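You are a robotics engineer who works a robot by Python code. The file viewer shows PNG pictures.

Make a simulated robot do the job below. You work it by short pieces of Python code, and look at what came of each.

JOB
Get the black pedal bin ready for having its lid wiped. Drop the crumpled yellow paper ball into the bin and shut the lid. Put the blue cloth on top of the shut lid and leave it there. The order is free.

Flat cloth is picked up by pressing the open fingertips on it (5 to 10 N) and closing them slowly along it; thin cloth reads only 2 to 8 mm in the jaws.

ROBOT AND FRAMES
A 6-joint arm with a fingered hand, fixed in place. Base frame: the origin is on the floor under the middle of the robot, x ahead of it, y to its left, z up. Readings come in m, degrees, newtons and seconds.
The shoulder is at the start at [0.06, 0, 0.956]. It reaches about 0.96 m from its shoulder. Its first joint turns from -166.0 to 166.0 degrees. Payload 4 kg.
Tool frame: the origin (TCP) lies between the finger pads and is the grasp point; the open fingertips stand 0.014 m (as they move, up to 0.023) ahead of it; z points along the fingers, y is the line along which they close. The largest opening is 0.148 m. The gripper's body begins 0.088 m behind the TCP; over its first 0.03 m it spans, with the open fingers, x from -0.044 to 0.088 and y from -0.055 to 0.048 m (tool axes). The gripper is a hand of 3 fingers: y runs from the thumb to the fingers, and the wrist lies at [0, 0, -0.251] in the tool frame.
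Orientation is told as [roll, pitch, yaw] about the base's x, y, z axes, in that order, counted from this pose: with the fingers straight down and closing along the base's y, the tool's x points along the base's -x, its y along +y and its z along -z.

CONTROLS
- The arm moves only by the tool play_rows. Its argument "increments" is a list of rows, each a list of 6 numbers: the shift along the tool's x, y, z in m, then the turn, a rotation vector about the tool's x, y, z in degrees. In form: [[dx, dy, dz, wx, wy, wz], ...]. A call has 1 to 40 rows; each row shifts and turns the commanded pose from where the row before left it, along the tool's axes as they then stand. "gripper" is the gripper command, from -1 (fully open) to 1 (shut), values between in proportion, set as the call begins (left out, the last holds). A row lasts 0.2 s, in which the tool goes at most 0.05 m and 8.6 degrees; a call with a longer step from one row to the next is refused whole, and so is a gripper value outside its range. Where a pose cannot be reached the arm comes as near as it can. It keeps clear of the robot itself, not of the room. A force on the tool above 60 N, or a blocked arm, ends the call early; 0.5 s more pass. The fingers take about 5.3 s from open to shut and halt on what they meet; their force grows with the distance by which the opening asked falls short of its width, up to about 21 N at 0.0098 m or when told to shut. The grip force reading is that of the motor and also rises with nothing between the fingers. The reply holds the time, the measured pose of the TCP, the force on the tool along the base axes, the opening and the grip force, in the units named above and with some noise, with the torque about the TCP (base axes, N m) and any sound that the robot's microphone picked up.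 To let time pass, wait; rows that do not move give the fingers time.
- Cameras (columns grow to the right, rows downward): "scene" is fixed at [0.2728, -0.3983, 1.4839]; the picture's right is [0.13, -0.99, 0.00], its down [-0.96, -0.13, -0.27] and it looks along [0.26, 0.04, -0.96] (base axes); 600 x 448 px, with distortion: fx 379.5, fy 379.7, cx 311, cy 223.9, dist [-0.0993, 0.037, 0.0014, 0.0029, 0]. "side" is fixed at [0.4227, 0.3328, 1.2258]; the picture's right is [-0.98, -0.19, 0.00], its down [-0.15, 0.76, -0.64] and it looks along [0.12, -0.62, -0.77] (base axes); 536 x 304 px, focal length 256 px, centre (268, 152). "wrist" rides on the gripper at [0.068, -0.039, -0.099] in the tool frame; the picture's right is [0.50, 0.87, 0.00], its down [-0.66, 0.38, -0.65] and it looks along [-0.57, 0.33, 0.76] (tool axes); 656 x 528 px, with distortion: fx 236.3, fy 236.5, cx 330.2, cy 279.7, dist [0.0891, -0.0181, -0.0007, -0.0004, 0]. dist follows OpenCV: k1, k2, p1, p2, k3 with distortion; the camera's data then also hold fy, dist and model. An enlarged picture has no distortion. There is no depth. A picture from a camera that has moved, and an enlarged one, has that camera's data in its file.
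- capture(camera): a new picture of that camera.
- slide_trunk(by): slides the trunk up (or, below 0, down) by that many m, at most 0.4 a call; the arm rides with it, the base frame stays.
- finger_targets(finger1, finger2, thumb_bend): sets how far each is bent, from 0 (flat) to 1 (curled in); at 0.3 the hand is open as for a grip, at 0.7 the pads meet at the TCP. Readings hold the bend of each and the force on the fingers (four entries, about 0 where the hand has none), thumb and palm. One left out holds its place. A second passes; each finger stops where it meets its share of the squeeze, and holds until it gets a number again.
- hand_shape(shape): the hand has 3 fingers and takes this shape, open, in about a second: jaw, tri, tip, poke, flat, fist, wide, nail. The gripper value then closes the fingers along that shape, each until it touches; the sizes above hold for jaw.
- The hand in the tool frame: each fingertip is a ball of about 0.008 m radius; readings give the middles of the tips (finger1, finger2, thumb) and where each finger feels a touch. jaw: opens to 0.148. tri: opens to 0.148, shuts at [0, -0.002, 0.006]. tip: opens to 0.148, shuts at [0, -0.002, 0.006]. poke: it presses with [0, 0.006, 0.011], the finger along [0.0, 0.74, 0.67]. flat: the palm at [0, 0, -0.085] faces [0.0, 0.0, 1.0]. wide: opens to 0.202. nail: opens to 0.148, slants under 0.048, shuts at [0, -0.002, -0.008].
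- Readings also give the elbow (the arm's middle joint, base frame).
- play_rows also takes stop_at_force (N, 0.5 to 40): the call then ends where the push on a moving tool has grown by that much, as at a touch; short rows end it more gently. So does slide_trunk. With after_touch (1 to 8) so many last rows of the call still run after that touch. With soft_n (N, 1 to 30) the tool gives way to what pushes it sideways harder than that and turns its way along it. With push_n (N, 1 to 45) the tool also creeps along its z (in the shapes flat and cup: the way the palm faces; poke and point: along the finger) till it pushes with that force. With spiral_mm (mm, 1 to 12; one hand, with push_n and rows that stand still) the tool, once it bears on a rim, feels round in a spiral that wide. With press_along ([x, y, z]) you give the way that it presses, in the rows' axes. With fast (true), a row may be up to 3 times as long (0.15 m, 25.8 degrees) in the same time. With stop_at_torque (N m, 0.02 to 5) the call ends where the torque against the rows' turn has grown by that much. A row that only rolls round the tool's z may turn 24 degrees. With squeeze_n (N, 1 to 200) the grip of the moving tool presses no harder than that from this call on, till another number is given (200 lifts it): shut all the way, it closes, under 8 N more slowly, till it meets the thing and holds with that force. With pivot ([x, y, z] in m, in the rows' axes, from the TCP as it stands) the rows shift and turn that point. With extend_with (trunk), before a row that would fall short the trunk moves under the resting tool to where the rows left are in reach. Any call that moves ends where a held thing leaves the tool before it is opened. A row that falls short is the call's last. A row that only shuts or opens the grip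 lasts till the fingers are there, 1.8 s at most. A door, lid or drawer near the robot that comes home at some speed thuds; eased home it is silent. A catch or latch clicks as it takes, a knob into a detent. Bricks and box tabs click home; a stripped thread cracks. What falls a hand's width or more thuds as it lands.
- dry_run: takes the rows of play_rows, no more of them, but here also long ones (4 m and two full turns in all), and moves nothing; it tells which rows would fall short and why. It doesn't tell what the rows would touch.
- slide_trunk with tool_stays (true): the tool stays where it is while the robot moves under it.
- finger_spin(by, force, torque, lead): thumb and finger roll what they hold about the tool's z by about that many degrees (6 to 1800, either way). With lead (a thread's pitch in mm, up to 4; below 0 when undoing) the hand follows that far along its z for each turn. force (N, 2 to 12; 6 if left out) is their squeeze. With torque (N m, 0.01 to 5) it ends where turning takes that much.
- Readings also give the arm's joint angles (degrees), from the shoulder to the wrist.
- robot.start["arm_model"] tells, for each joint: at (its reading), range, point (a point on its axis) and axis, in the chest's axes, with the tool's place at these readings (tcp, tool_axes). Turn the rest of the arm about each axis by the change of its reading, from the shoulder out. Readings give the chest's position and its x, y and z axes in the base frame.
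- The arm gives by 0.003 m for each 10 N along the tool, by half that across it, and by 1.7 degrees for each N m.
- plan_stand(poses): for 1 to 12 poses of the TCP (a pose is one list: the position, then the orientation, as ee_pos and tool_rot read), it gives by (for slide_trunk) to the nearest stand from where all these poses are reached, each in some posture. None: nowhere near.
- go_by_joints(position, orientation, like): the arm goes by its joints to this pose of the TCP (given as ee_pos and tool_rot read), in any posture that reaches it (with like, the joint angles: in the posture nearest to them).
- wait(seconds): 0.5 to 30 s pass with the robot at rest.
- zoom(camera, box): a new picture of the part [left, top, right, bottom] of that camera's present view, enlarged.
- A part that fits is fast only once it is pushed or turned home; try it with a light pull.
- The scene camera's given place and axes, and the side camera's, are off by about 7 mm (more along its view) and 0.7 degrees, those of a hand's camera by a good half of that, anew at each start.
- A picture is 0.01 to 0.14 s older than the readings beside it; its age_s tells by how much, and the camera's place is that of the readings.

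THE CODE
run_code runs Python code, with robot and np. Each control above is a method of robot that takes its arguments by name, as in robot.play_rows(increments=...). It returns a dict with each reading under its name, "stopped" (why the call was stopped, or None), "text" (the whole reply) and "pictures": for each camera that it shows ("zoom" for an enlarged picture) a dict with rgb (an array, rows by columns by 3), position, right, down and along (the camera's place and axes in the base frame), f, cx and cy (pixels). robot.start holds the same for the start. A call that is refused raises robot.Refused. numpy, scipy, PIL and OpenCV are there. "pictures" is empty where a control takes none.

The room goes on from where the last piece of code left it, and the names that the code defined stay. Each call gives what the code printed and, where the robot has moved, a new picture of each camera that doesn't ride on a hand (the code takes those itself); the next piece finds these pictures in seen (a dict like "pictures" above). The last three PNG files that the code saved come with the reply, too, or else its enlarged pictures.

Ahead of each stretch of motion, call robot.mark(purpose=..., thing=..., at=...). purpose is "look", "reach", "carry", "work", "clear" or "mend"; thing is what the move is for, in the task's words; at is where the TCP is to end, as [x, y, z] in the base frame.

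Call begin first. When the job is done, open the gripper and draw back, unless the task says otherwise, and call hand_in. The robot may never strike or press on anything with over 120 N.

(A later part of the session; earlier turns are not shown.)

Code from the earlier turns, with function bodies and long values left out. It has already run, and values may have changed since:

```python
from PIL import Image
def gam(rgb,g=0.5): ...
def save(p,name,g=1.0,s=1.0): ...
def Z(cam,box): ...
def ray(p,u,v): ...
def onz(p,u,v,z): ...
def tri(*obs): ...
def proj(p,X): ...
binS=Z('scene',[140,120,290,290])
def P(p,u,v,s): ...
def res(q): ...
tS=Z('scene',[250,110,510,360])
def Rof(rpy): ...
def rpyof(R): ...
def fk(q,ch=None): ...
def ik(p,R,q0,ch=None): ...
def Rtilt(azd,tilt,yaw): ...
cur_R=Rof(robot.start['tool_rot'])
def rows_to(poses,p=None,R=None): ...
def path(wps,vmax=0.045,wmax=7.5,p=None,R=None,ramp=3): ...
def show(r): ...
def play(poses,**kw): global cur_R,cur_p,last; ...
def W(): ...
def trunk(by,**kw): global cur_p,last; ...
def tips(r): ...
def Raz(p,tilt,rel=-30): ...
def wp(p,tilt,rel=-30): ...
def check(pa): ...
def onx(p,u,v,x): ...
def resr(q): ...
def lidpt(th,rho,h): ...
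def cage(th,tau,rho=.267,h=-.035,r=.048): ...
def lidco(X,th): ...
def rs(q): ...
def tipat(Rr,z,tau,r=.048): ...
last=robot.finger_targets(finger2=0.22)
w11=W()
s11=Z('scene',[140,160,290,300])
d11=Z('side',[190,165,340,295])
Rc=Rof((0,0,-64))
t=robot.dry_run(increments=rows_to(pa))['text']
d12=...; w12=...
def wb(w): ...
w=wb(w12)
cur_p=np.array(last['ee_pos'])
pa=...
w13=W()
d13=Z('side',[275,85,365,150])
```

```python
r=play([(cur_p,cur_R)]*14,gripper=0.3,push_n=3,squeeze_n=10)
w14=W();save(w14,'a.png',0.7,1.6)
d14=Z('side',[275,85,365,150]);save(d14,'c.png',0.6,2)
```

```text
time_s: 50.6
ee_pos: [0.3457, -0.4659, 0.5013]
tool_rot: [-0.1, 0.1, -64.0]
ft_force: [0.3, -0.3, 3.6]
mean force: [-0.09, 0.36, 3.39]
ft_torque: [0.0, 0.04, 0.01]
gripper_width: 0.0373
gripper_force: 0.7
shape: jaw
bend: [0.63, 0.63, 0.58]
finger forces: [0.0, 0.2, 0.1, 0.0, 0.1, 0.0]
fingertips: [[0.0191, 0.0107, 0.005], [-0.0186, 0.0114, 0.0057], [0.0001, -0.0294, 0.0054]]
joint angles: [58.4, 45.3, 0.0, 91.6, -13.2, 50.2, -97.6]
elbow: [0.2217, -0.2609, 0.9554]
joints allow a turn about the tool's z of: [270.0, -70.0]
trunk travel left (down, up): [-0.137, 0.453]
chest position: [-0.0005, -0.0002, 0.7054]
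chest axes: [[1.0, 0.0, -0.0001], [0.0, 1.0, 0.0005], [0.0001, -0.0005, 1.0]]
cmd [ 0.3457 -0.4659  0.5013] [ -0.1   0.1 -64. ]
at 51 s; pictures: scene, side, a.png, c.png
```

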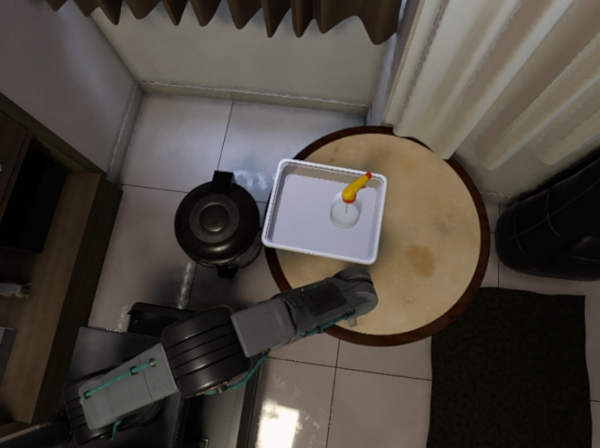

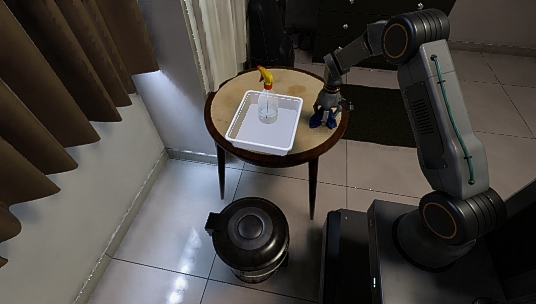

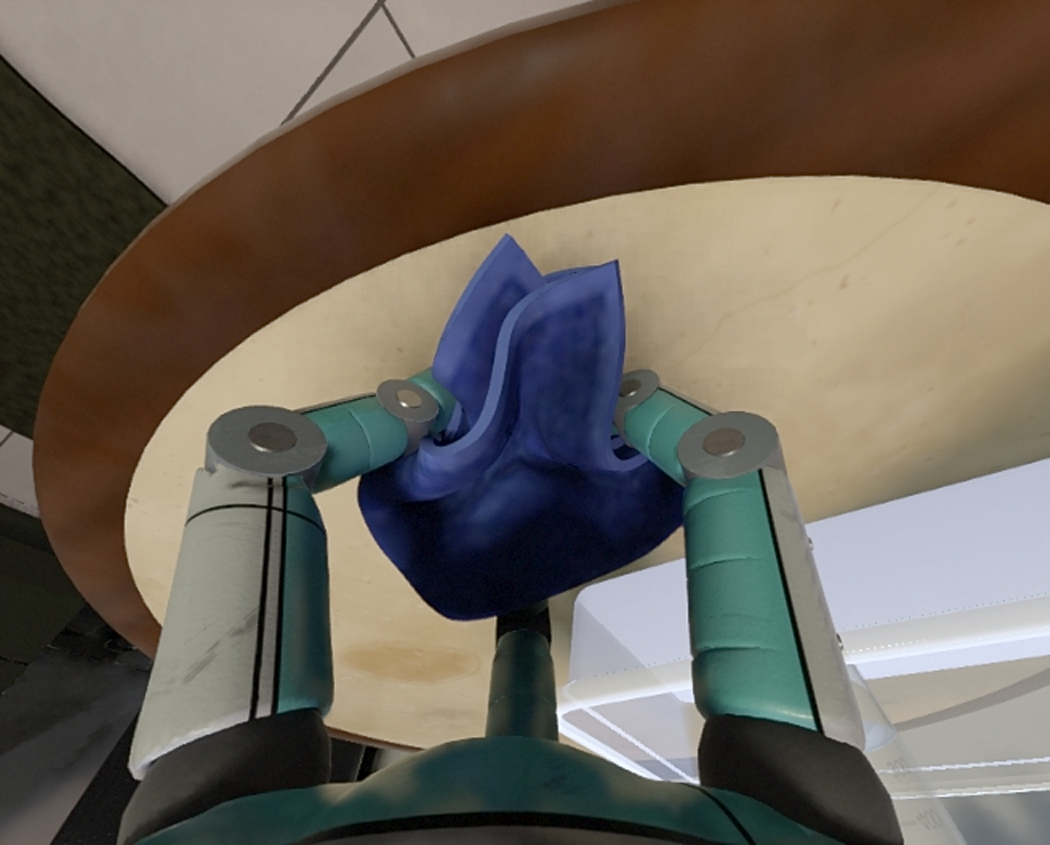

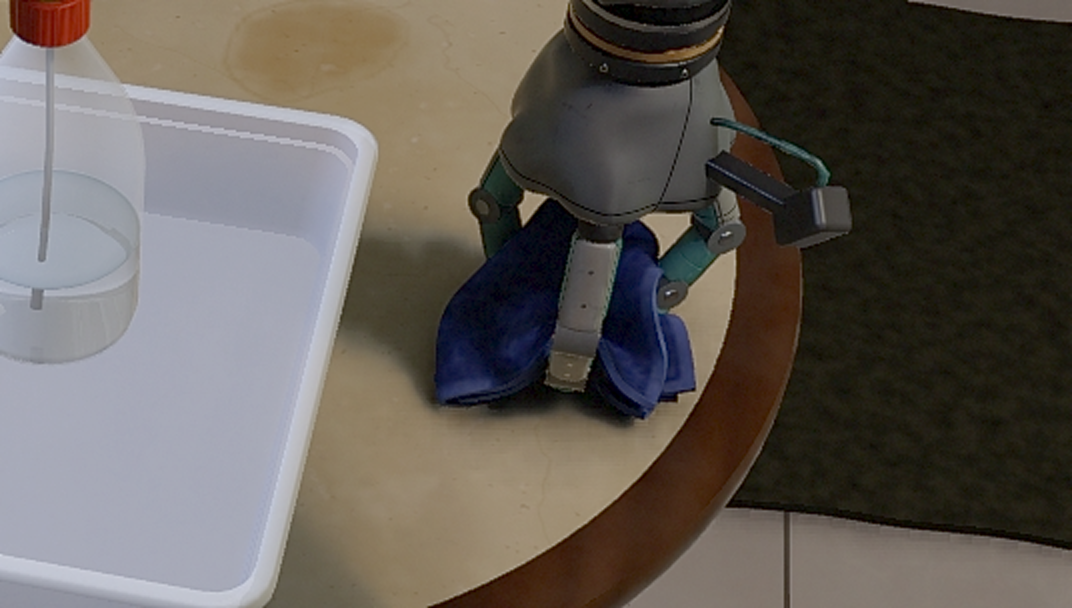

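```python
r=play([(cur_p,cur_R)],gripper=1,squeeze_n=10)
w15=Z('wrist',[190,110,470,400]);save(w15,'a.png',0.55,1.6)
d15=Z('side',[295,95,350,135]);save(d15,'c.png',0.5,2)
```

```text
time_s: 51.6
ee_pos: [0.3461, -0.4646, 0.5012]
tool_rot: [-0.1, 0.1, -64.0]
ft_force: [-0.6, 0.1, 1.2]
mean force: [-0.06, -0.33, 1.85]
ft_torque: [0.02, 0.04, 0.0]
gripper_width: 0.0293
gripper_force: 10.7
shape: jaw
bend: [0.68, 0.69, 0.61]
finger forces: [0.0, 0.1, 0.0, 0.0, 0.0, 0.1]
fingertips: [[0.0121, 0.0068, 0.0029], [-0.0126, 0.0063, 0.0035], [0.0002, -0.0202, 0.0041]]
joint angles: [58.4, 45.3, 0.0, 91.8, -13.1, 50.0, -97.5]
elbow: [0.2217, -0.2609, 0.9554]
joints allow a turn about the tool's z of: [270.0, -70.0]
trunk travel left (down, up): [-0.137, 0.453]
chest position: [-0.0004, -0.0002, 0.7054]
chest axes: [[1.0, 0.0, -0.0001], [0.0, 1.0, 0.0006], [0.0001, -0.0006, 1.0]]
cmd [ 0.3457 -0.4659  0.5013] [ -0.1   0.1 -64. ]
at 52 s; pictures: scene, side, a.png, c.png
```

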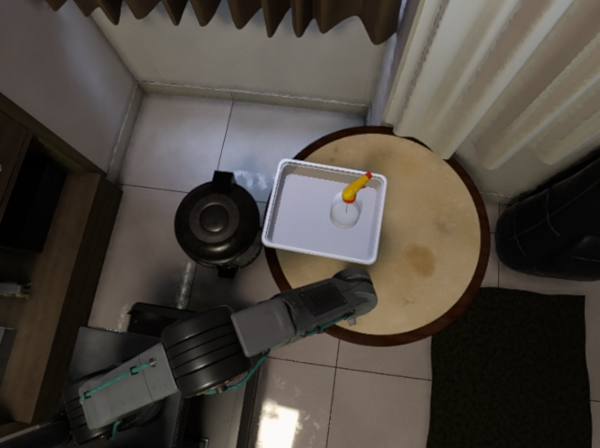

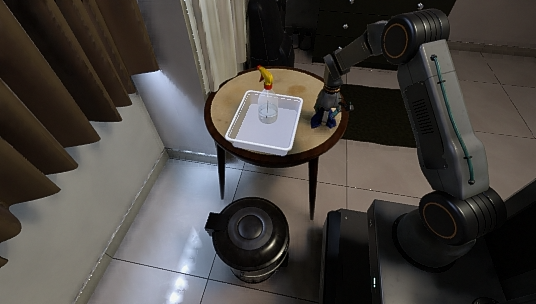

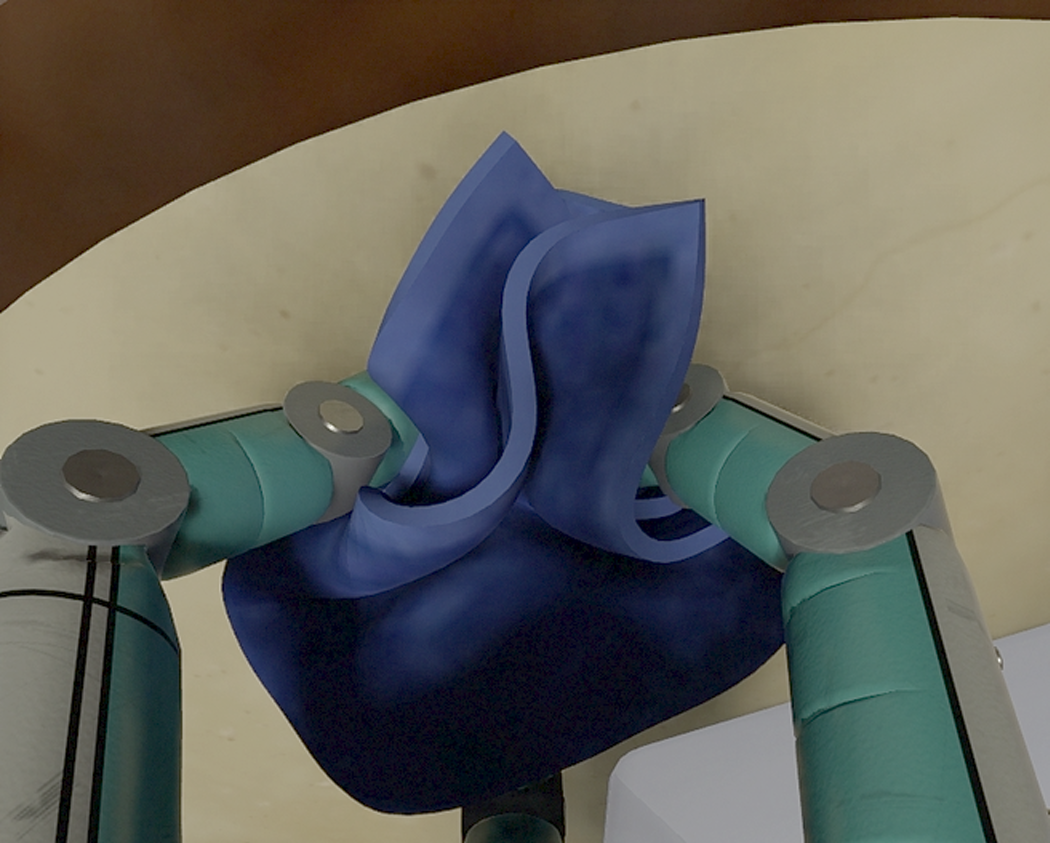

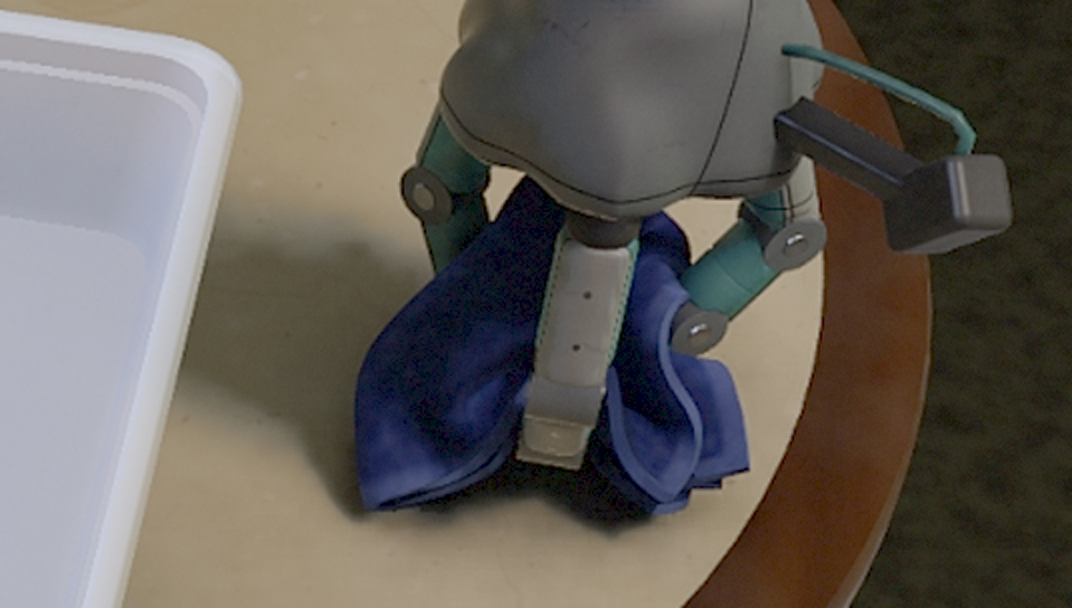

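```python
robot.mark(purpose='carry',thing='blue cloth',at=[.563,-.036,.345])
pa=path([((.346,-.462,.545),Rc),((.35,-.425,.605),Rof((0,0,-62)))],vmax=.028,ramp=2)
r=play(pa)
w16=W();save(w16,'a.png',0.6,1.4)
d16=Z('side',[280,80,370,150]);save(d16,'c.png',0.5,2.3)
```

```text
time_s: 53.5
ee_pos: [0.3504, -0.4242, 0.6052]
tool_rot: [0.4, 0.1, -62.0]
ft_force: [0.3, 0.2, 0.5]
ft_torque: [0.02, -0.02, 0.02]
gripper_width: 0.0216
gripper_force: 10.3
shape: jaw
bend: [0.68, 0.69, 0.63]
finger forces: [0.0, 0.0, 0.0, 0.1, 0.0, 0.0]
fingertips: [[0.0108, 0.0051, 0.0041], [-0.011, 0.0056, 0.0038], [0.0, -0.0193, 0.0047]]
joint angles: [55.8, 32.8, 0.0, 94.7, -16.2, 61.5, -100.5]
elbow: [0.1972, -0.2037, 1.0167]
joints allow a turn about the tool's z of: [270.0, -70.0]
trunk travel left (down, up): [-0.137, 0.453]
chest position: [-0.0004, -0.0002, 0.7054]
chest axes: [[1.0, 0.0, -0.0001], [0.0, 1.0, 0.0005], [0.0001, -0.0005, 1.0]]
cmd [ 0.35  -0.425  0.605] [  0.   0. -62.]
at 54 s; pictures: scene, side, a.png, c.png
```

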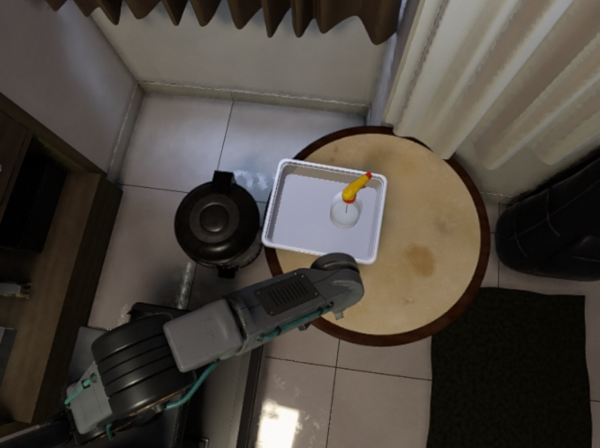

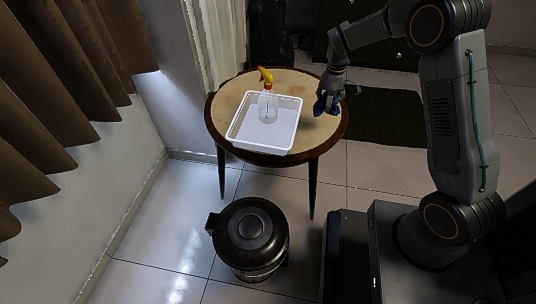

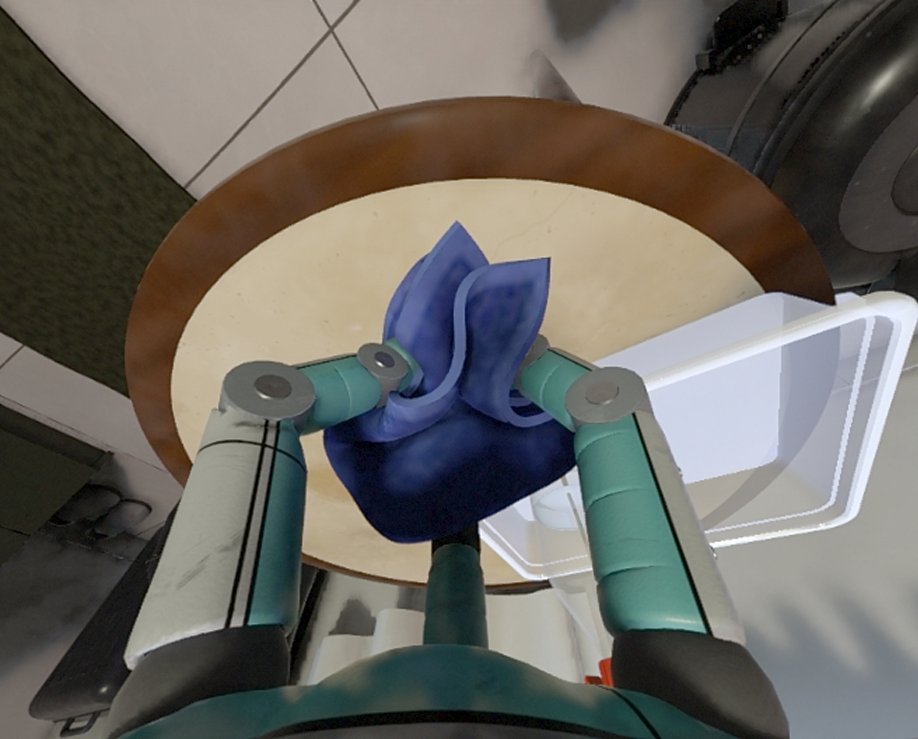

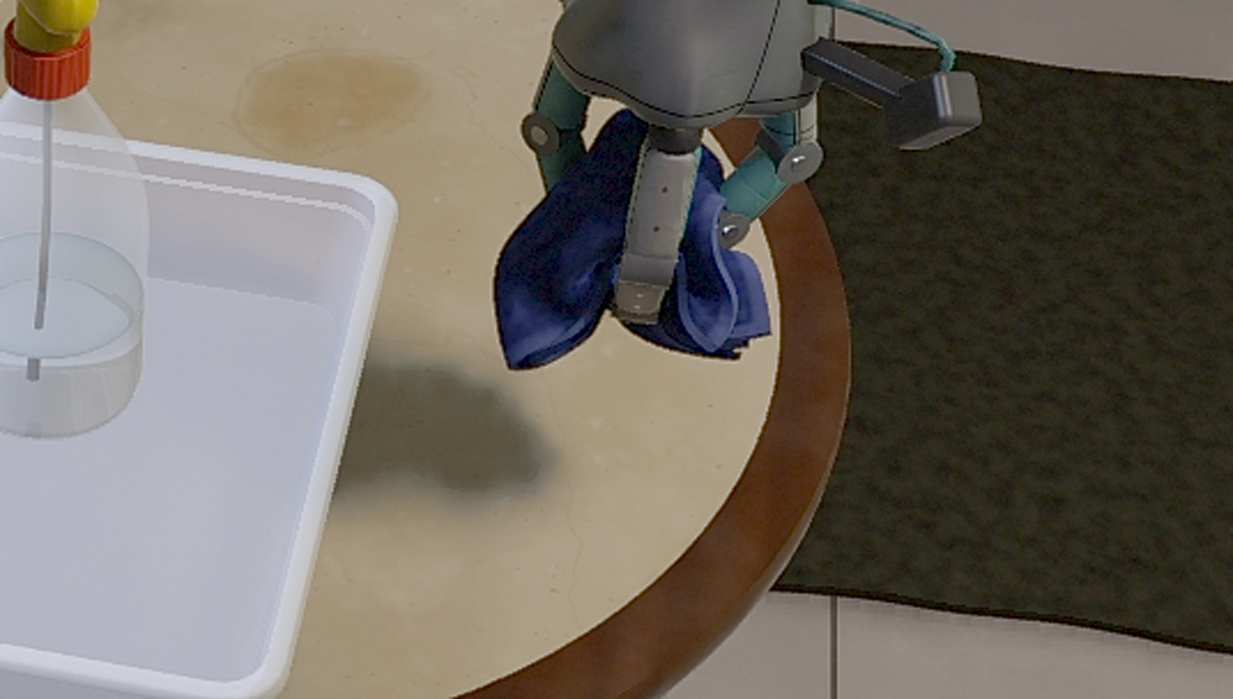

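```python
Rl=Rof((0,0,-45))
pa=path([((.385,-.29,.625),Rof((0,0,-57))),((.49,-.11,.585),Rof((0,0,-50))),((.553,-.042,.46),Rof((0,0,-46))),((.561,-.036,.362),Rl)],vmax=.04)
t=robot.dry_run(increments=rows_to(pa))['text'];print(t)
if 'every row' in t:
    r=play(pa)
    if not r['stopped']:
        dz=r['ee_pos'][2]-cur_p[2]
        r=play([(np.array([.561,-.036,z-dz]),Rl) for z in (.357,.353,.350,.3475,.3455,.344,.3425)],stop_at_force=3)
    w17=W();save(w17,'a.png',0.6,1.4)
    s17=Z('scene',[140,150,290,290]);save(s17,'b.png',0.5,1.6)
    d17=Z('side',[190,165,320,295]);save(d17,'c.png',0.5,2.3)
```

```text
every row is in reach
fingertips at the last pose, as now bent (base frame): [[0.557, -0.024, 0.357], [0.572, -0.04, 0.358], [0.547, -0.049, 0.356]]
time_s: 58.5
ee_pos: [0.5636, -0.0345, 0.3597]
tool_rot: [0.2, -0.2, -45.2]
ft_force: [-0.6, 0.4, 0.2]
ft_torque: [-0.01, 0.01, -0.05]
gripper_width: 0.0201
gripper_force: 9.8
shape: jaw
bend: [0.69, 0.68, 0.63]
finger forces: [0.1, 0.0, 0.1, 0.1, 0.0, 0.0]
fingertips: [[0.0101, 0.006, 0.0034], [-0.0122, 0.0045, 0.0037], [-0.0001, -0.0177, 0.0042]]
joint angles: [4.0, 57.5, 0.0, 100.3, -6.6, 25.5, -55.2]
elbow: [0.4089, -0.0231, 0.8851]
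joints allow a turn about the tool's z of: [230.0, -110.0]
trunk travel left (down, up): [-0.137, 0.453]
chest position: [0.0001, 0.0004, 0.7063]
chest axes: [[1.0, 0.0, -0.0008], [0.0, 1.0, -0.0003], [0.0008, 0.0003, 1.0]]
cmd [ 0.561 -0.036  0.362] [  0.   0. -45.]
time_s: 60.2
ee_pos: [0.5606, -0.0359, 0.3452]
tool_rot: [0.2, -0.2, -45.2]
ft_force: [-0.3, 0.7, 0.9]
ft_torque: [0.02, -0.01, -0.06]
gripper_width: 0.0201
gripper_force: 10.2
shape: jaw
bend: [0.69, 0.68, 0.63]
finger forces: [0.0, 0.0, 0.0, 0.0, 0.1, 0.0]
fingertips: [[0.0101, 0.006, 0.0034], [-0.0122, 0.0045, 0.0037], [-0.0001, -0.0177, 0.0042]]
joint angles: [4.1, 59.0, 0.0, 100.3, -6.1, 23.6, -54.7]
elbow: [0.4152, -0.021, 0.8764]
joints allow a turn about the tool's z of: [230.0, -110.0]
trunk travel left (down, up): [-0.137, 0.453]
chest position: [-0.0, 0.0004, 0.7063]
chest axes: [[1.0, 0.0, -0.0008], [0.0, 1.0, -0.0003], [0.0008, 0.0003, 1.0]]
cmd [ 0.561  -0.036   0.3448] [  0.   0. -45.]
at 60 s; pictures: scene, side, a.png, b.png, c.png
```

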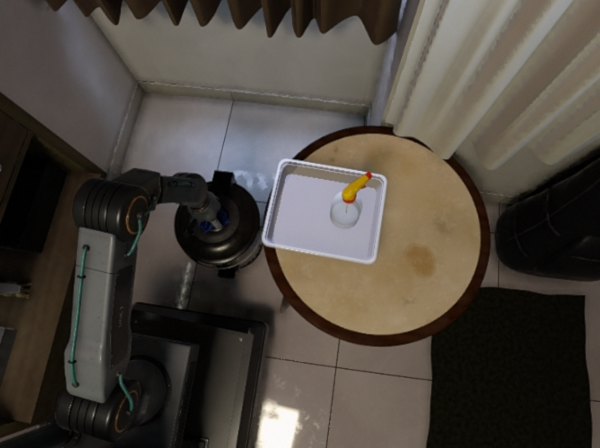

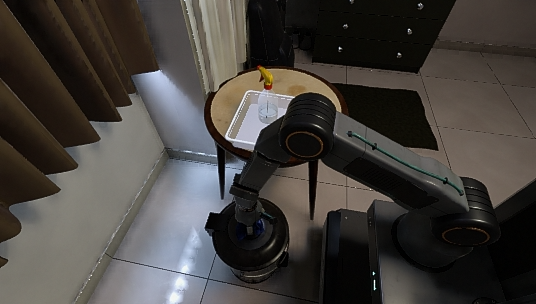

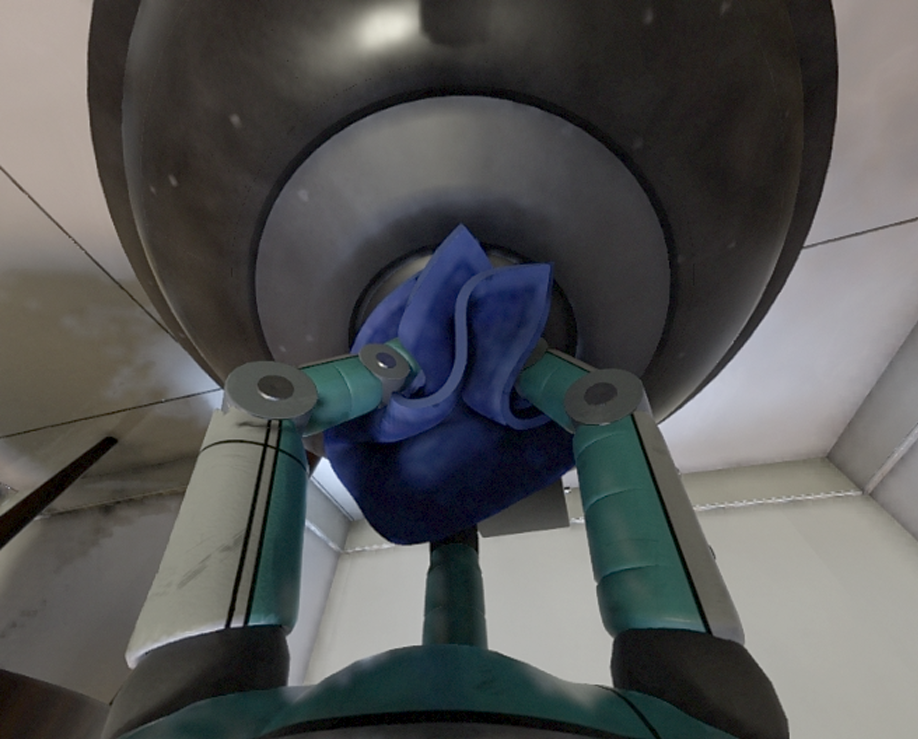

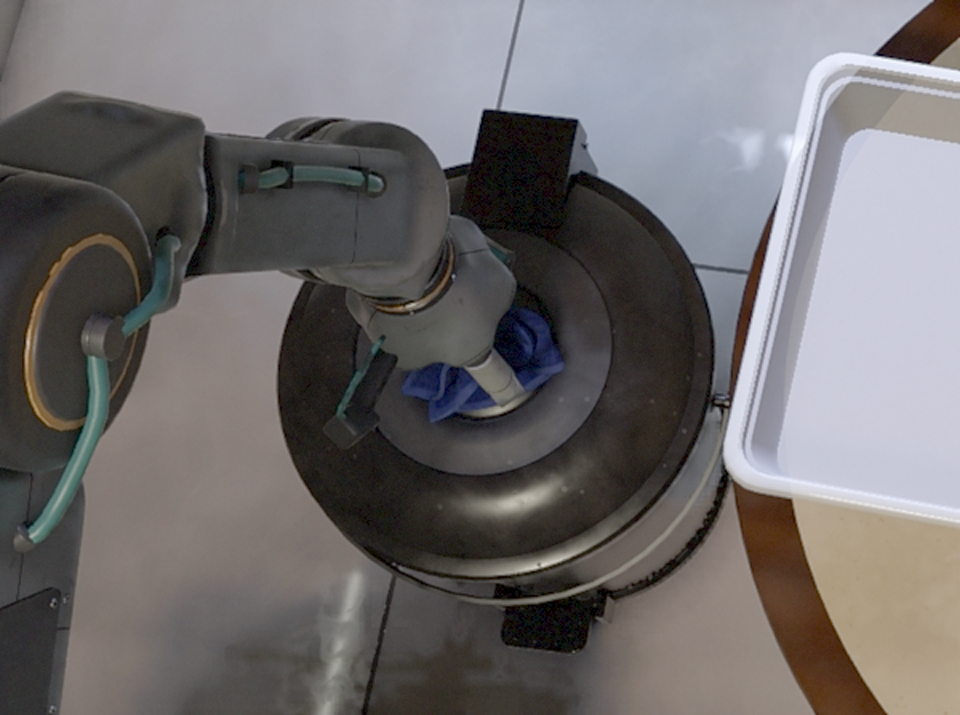

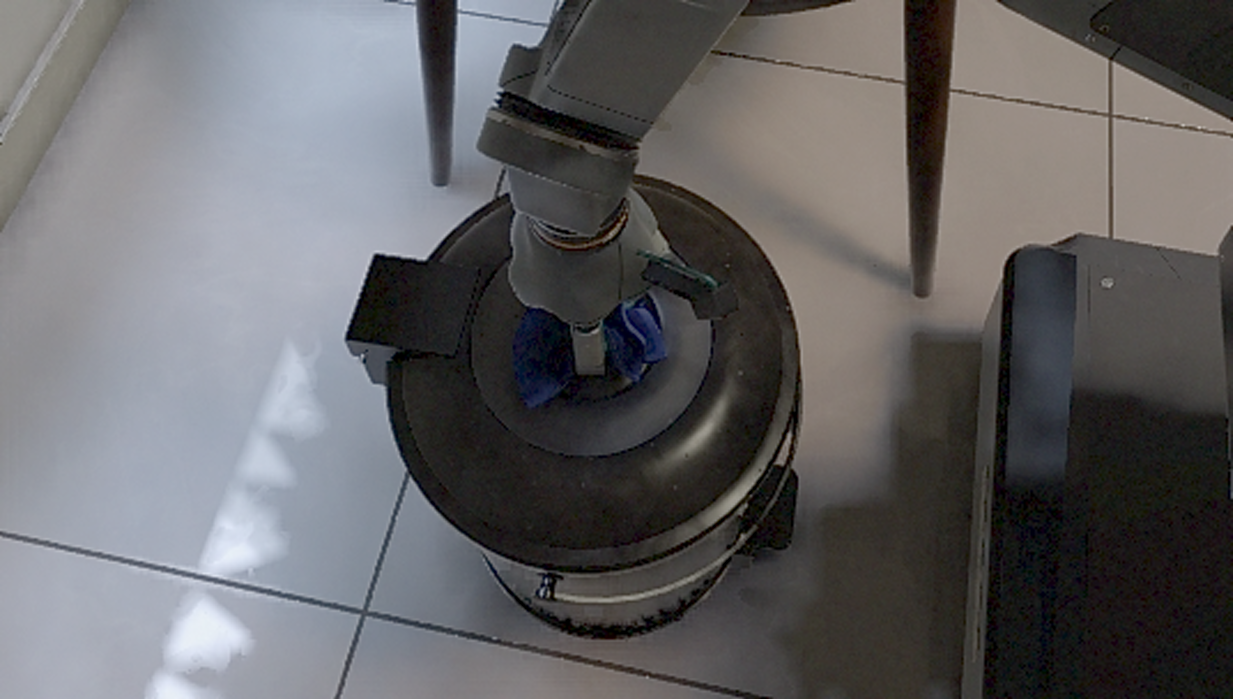

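```python
robot.mark(purpose='clear',thing='blue cloth',at=[.50,-.036,.54])
r=play([(cur_p,cur_R)]*20,gripper=-1)
w18=W();save(w18,'a.png',0.6,1.6)
s18=Z('scene',[165,170,270,265]);save(s18,'b.png',0.5,1.6)
d18=Z('side',[210,190,295,262]);save(d18,'c.png',0.5,2.3)
```

```text
time_s: 65.1
ee_pos: [0.5606, -0.036, 0.345]
tool_rot: [0.0, -0.2, -45.1]
ft_force: [-0.1, -0.4, -0.4]
mean force: [0.02, 0.04, 0.4]
ft_torque: [0.01, 0.01, 0.03]
gripper_width: 0.1475
gripper_force: 0.0
shape: jaw
bend: [0.3, 0.3, 0.27]
finger forces: [0.0, 0.1, 0.1, 0.0, 0.1, 0.0]
fingertips: [[0.071, 0.0413, 0.0065], [-0.0705, 0.0411, 0.0057], [-0.0001, -0.0818, 0.0054]]
joint angles: [4.1, 59.0, 0.0, 100.3, -6.1, 23.7, -54.8]
elbow: [0.4152, -0.021, 0.8764]
joints allow a turn about the tool's z of: [230.0, -110.0]
trunk travel left (down, up): [-0.137, 0.453]
chest position: [0.0001, 0.0004, 0.7063]
chest axes: [[1.0, 0.0, -0.0008], [0.0, 1.0, -0.0003], [0.0008, 0.0003, 1.0]]
cmd [ 0.561  -0.036   0.3448] [  0.   0. -45.]
at 65 s; pictures: scene, side, a.png, b.png, c.png
```

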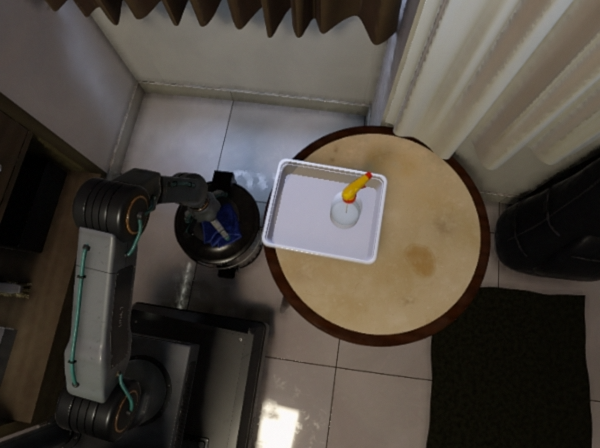

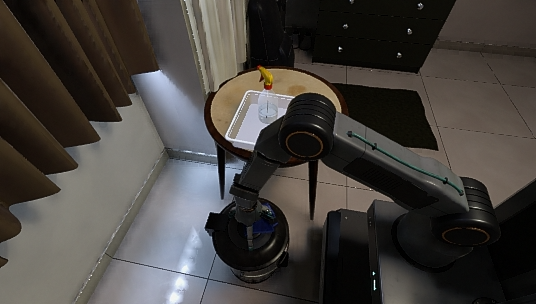

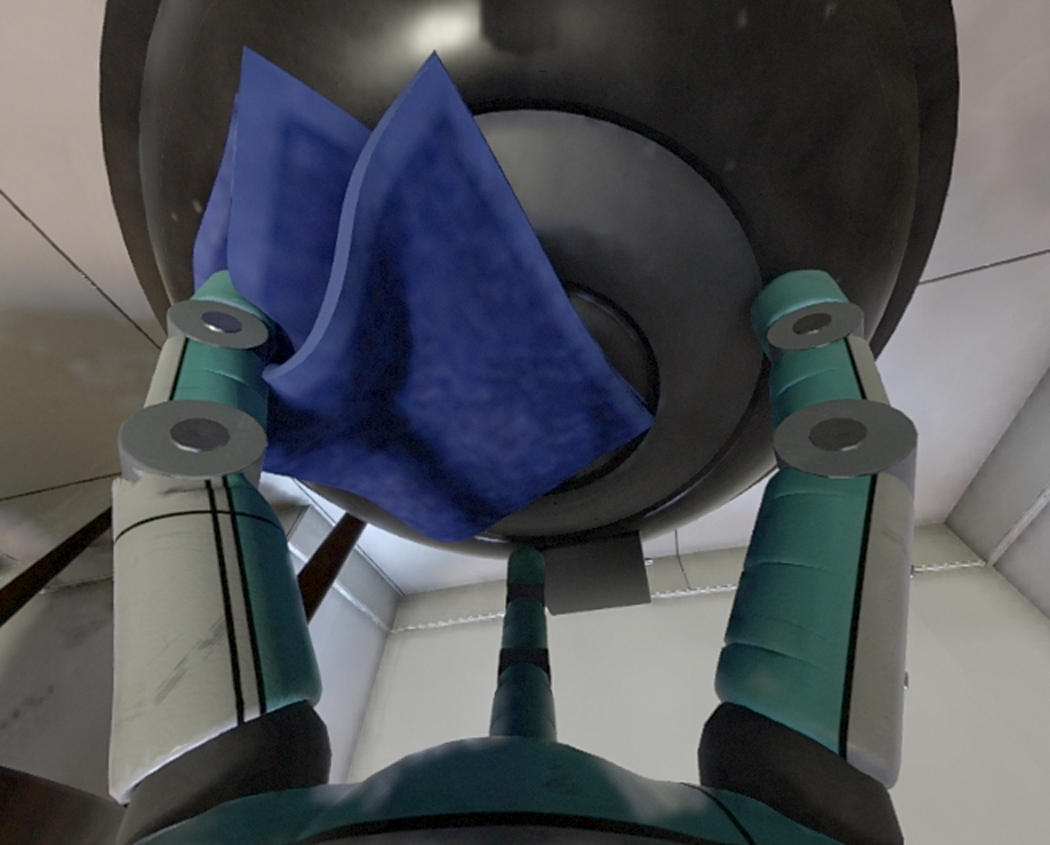

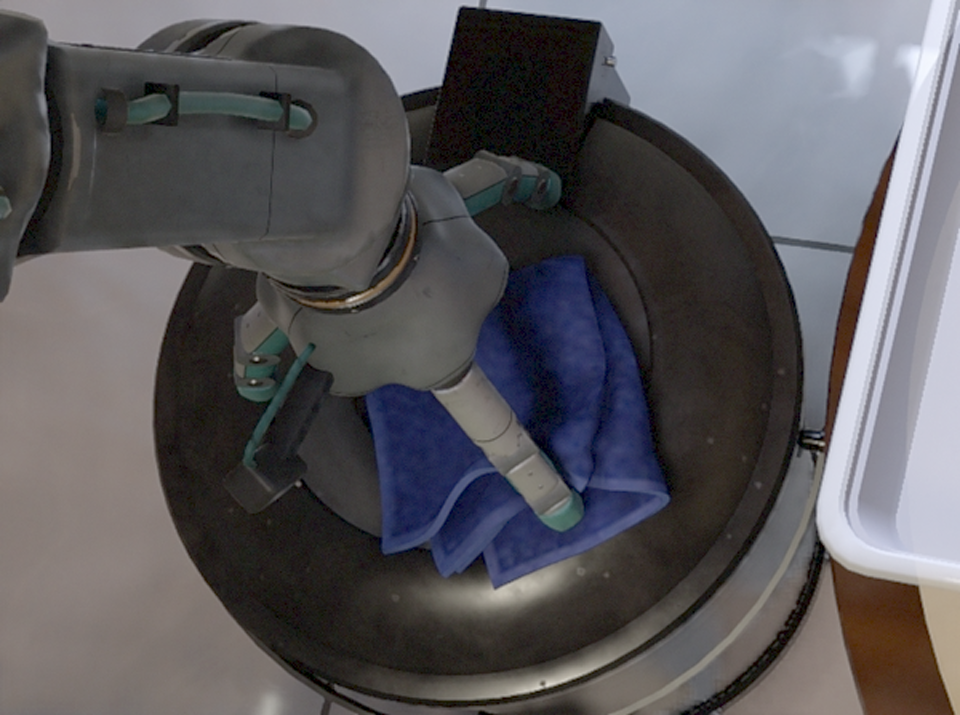

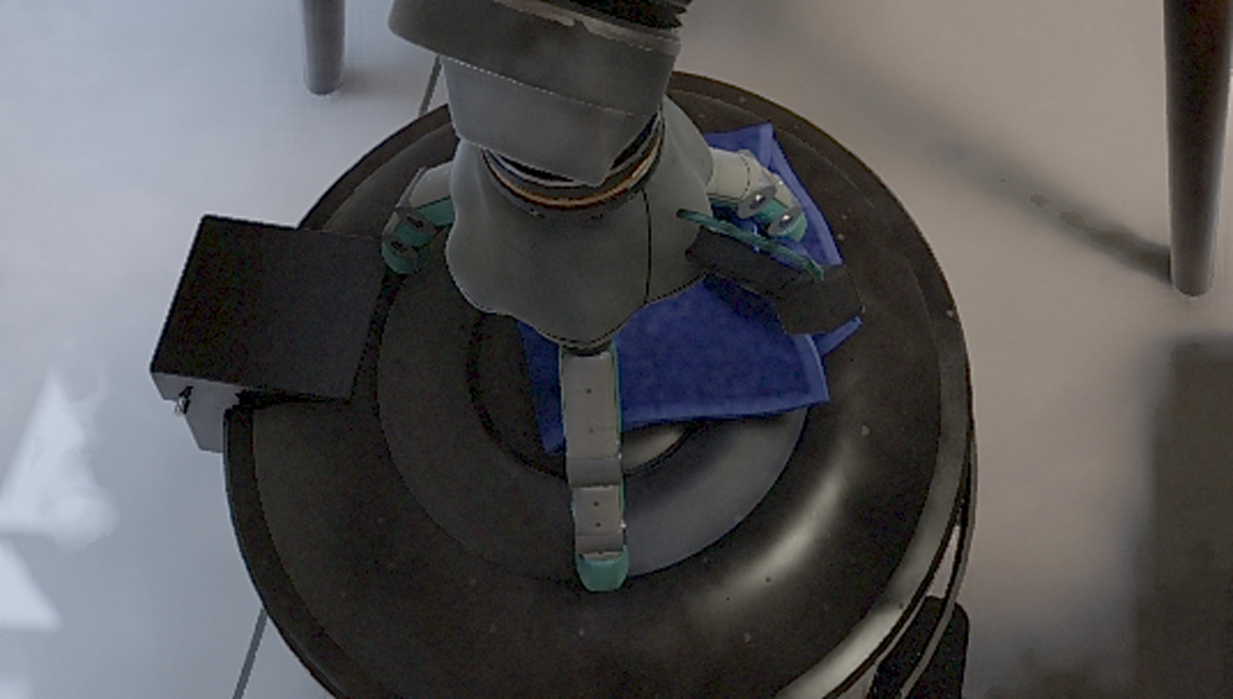

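```python
robot.mark(purpose='clear',thing='blue cloth',at=[.53,-.02,.56])
pa=[(cur_p+np.array(d),Rl) for d in [(0,0,.005),(0,0,.013),(-.001,-.001,.025),(-.002,-.002,.042),(-.004,-.002,.065),(-.008,0,.095),(-.014,.004,.13),(-.021,.009,.165),(-.027,.013,.195),(-.031,.016,.215)]]
r=play(pa)
w19=W();save(w19,'a.png',0.6,1.6)
s19=Z('scene',[165,170,270,275]);save(s19,'b.png',0.5,1.6)
d19=Z('side',[200,190,300,290]);save(d19,'c.png',0.5,2.3)
```

```text
time_s: 68.0
ee_pos: [0.5296, -0.0228, 0.5572]
tool_rot: [0.0, -0.2, -45.1]
ft_force: [-0.3, 0.0, -0.9]
ft_torque: [-0.03, 0.01, 0.0]
gripper_width: 0.1475
gripper_force: 0.0
shape: jaw
bend: [0.3, 0.3, 0.27]
finger forces: [0.1, 0.0, 0.1, 0.0, 0.0, 0.1]
fingertips: [[0.071, 0.0413, 0.0065], [-0.0705, 0.0411, 0.0057], [-0.0001, -0.0818, 0.0054]]
joint angles: [2.7, 31.5, 0.0, 107.9, -12.4, 47.0, -59.8]
elbow: [0.2946, -0.0113, 1.022]
joints allow a turn about the tool's z of: [230.0, -110.0]
trunk travel left (down, up): [-0.137, 0.453]
chest position: [-0.0001, 0.0004, 0.7063]
chest axes: [[1.0, 0.0, -0.0005], [0.0, 1.0, -0.0003], [0.0005, 0.0003, 1.0]]
cmd [ 0.53   -0.02    0.5598] [  0.   0. -45.]
at 68 s; pictures: scene, side, a.png, b.png, c.png
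```

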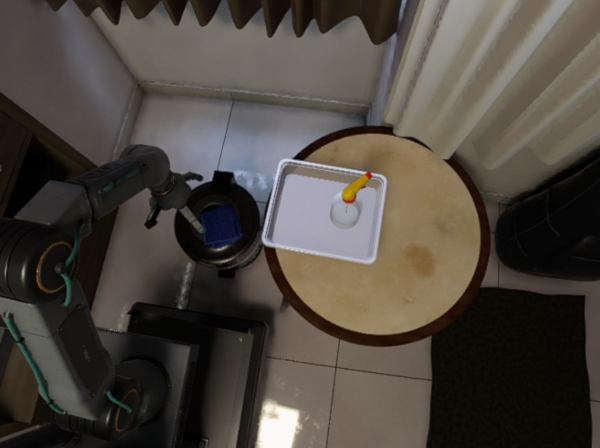

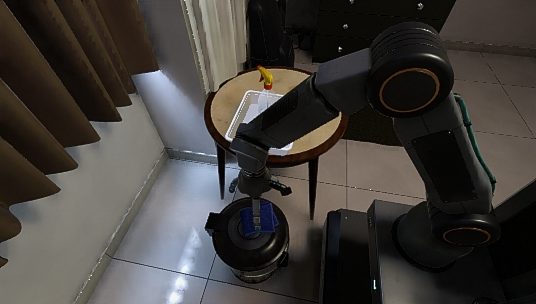

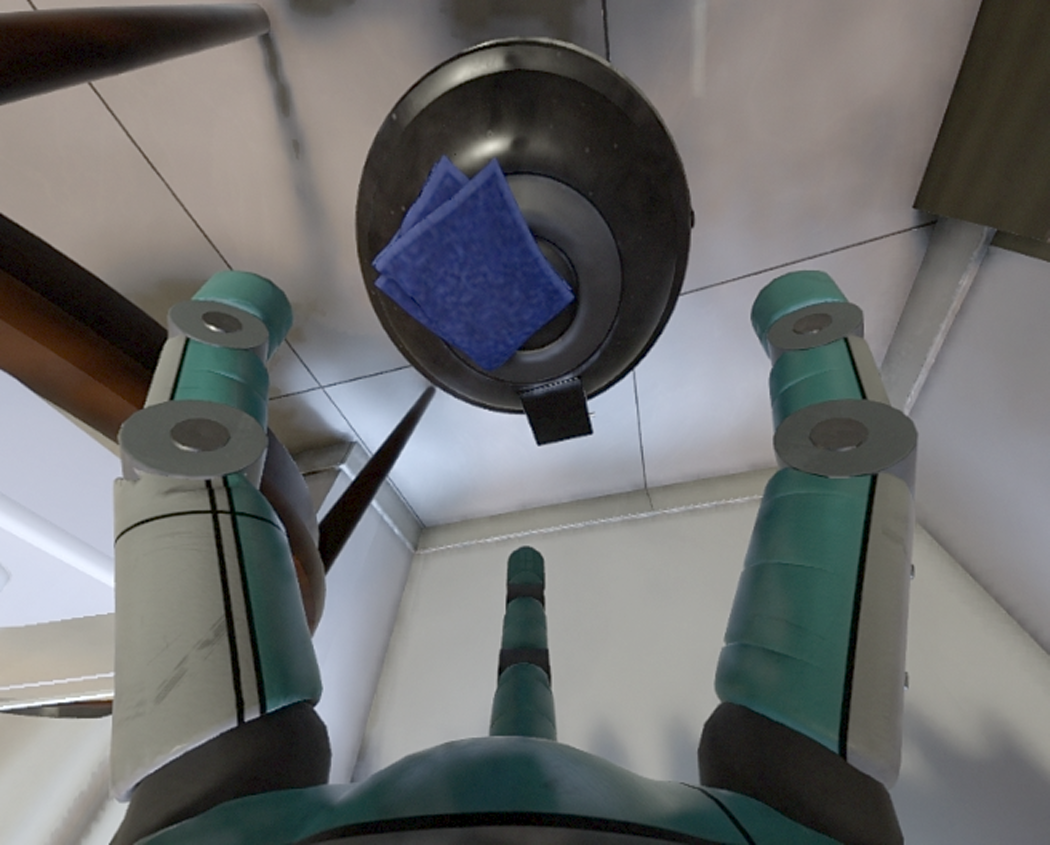

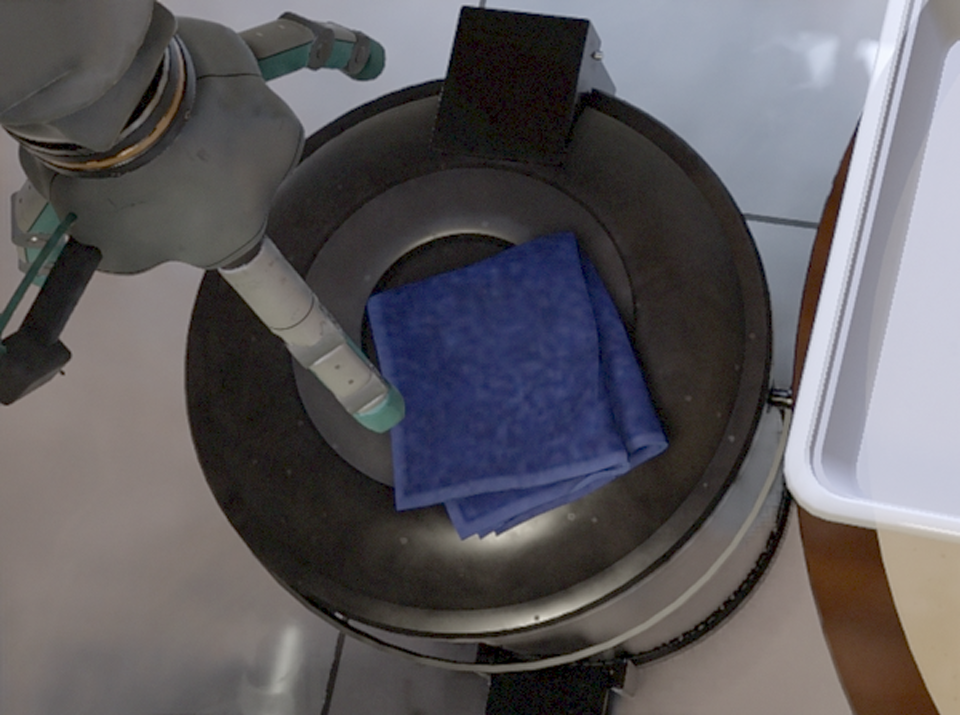

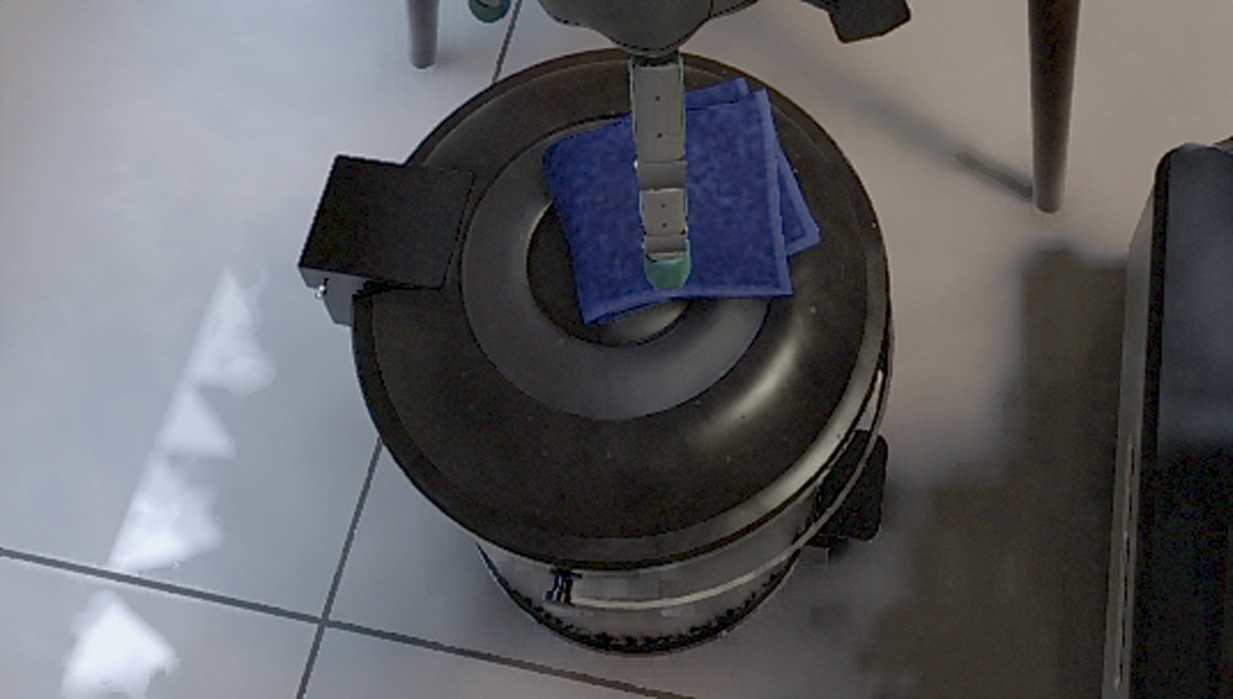

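```python
last=robot.wait(seconds=2)
s20=Z('scene',[165,170,270,275])
def blue(p):
    a=p['rgb'].astype(int);m=(a[...,2]>a[...,0]+15)&(a[...,2]>1.7*a[...,0])&(a[...,2]>1.5*a[...,1]);v,u=np.nonzero(m);return len(u),u.mean(),v.mean()
print(blue(s19),blue(s20),onz(s20,*blue(s20)[1:],.338))
b2=Z('scene',[140,120,290,290]);t2=Z('scene',[250,110,510,360])
Image.fromarray(np.vstack([np.hstack([gam(binS['rgb']),gam(b2['rgb'])]),np.hstack([gam(tS['rgb'],.7),gam(t2['rgb'],.7)])])).save('a.png')
```

```text
(23508, np.float64(318.02675684873236), np.float64(242.20882252850095)) (23499, np.float64(317.9905527894804), np.float64(242.2029873611643)) [ 0.5377 -0.0766  0.338 ]
at 70 s; pictures: scene, side, a.png
```

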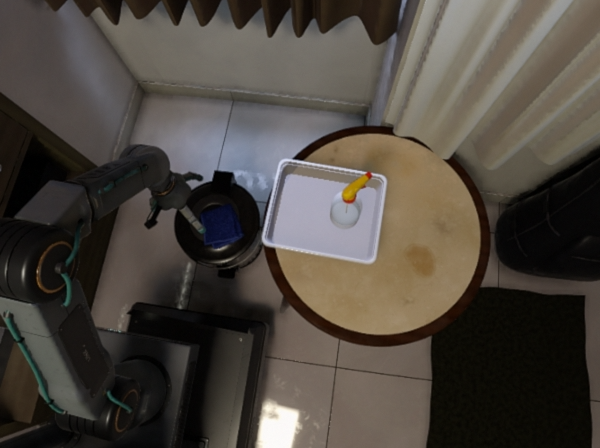

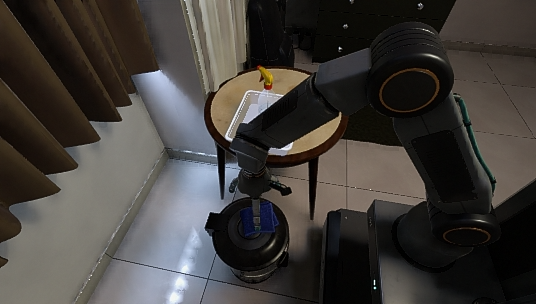

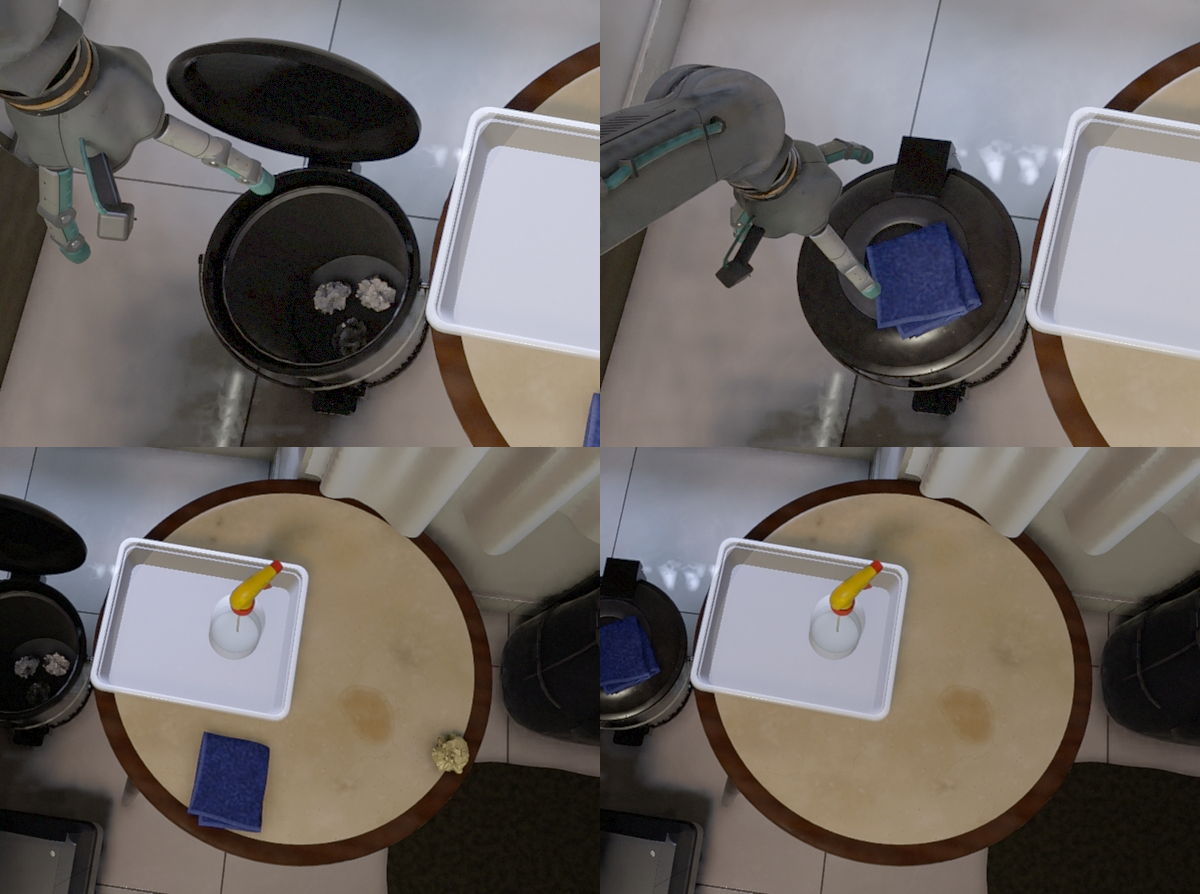

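Request:
hand_in()

```text
Handed in.
```

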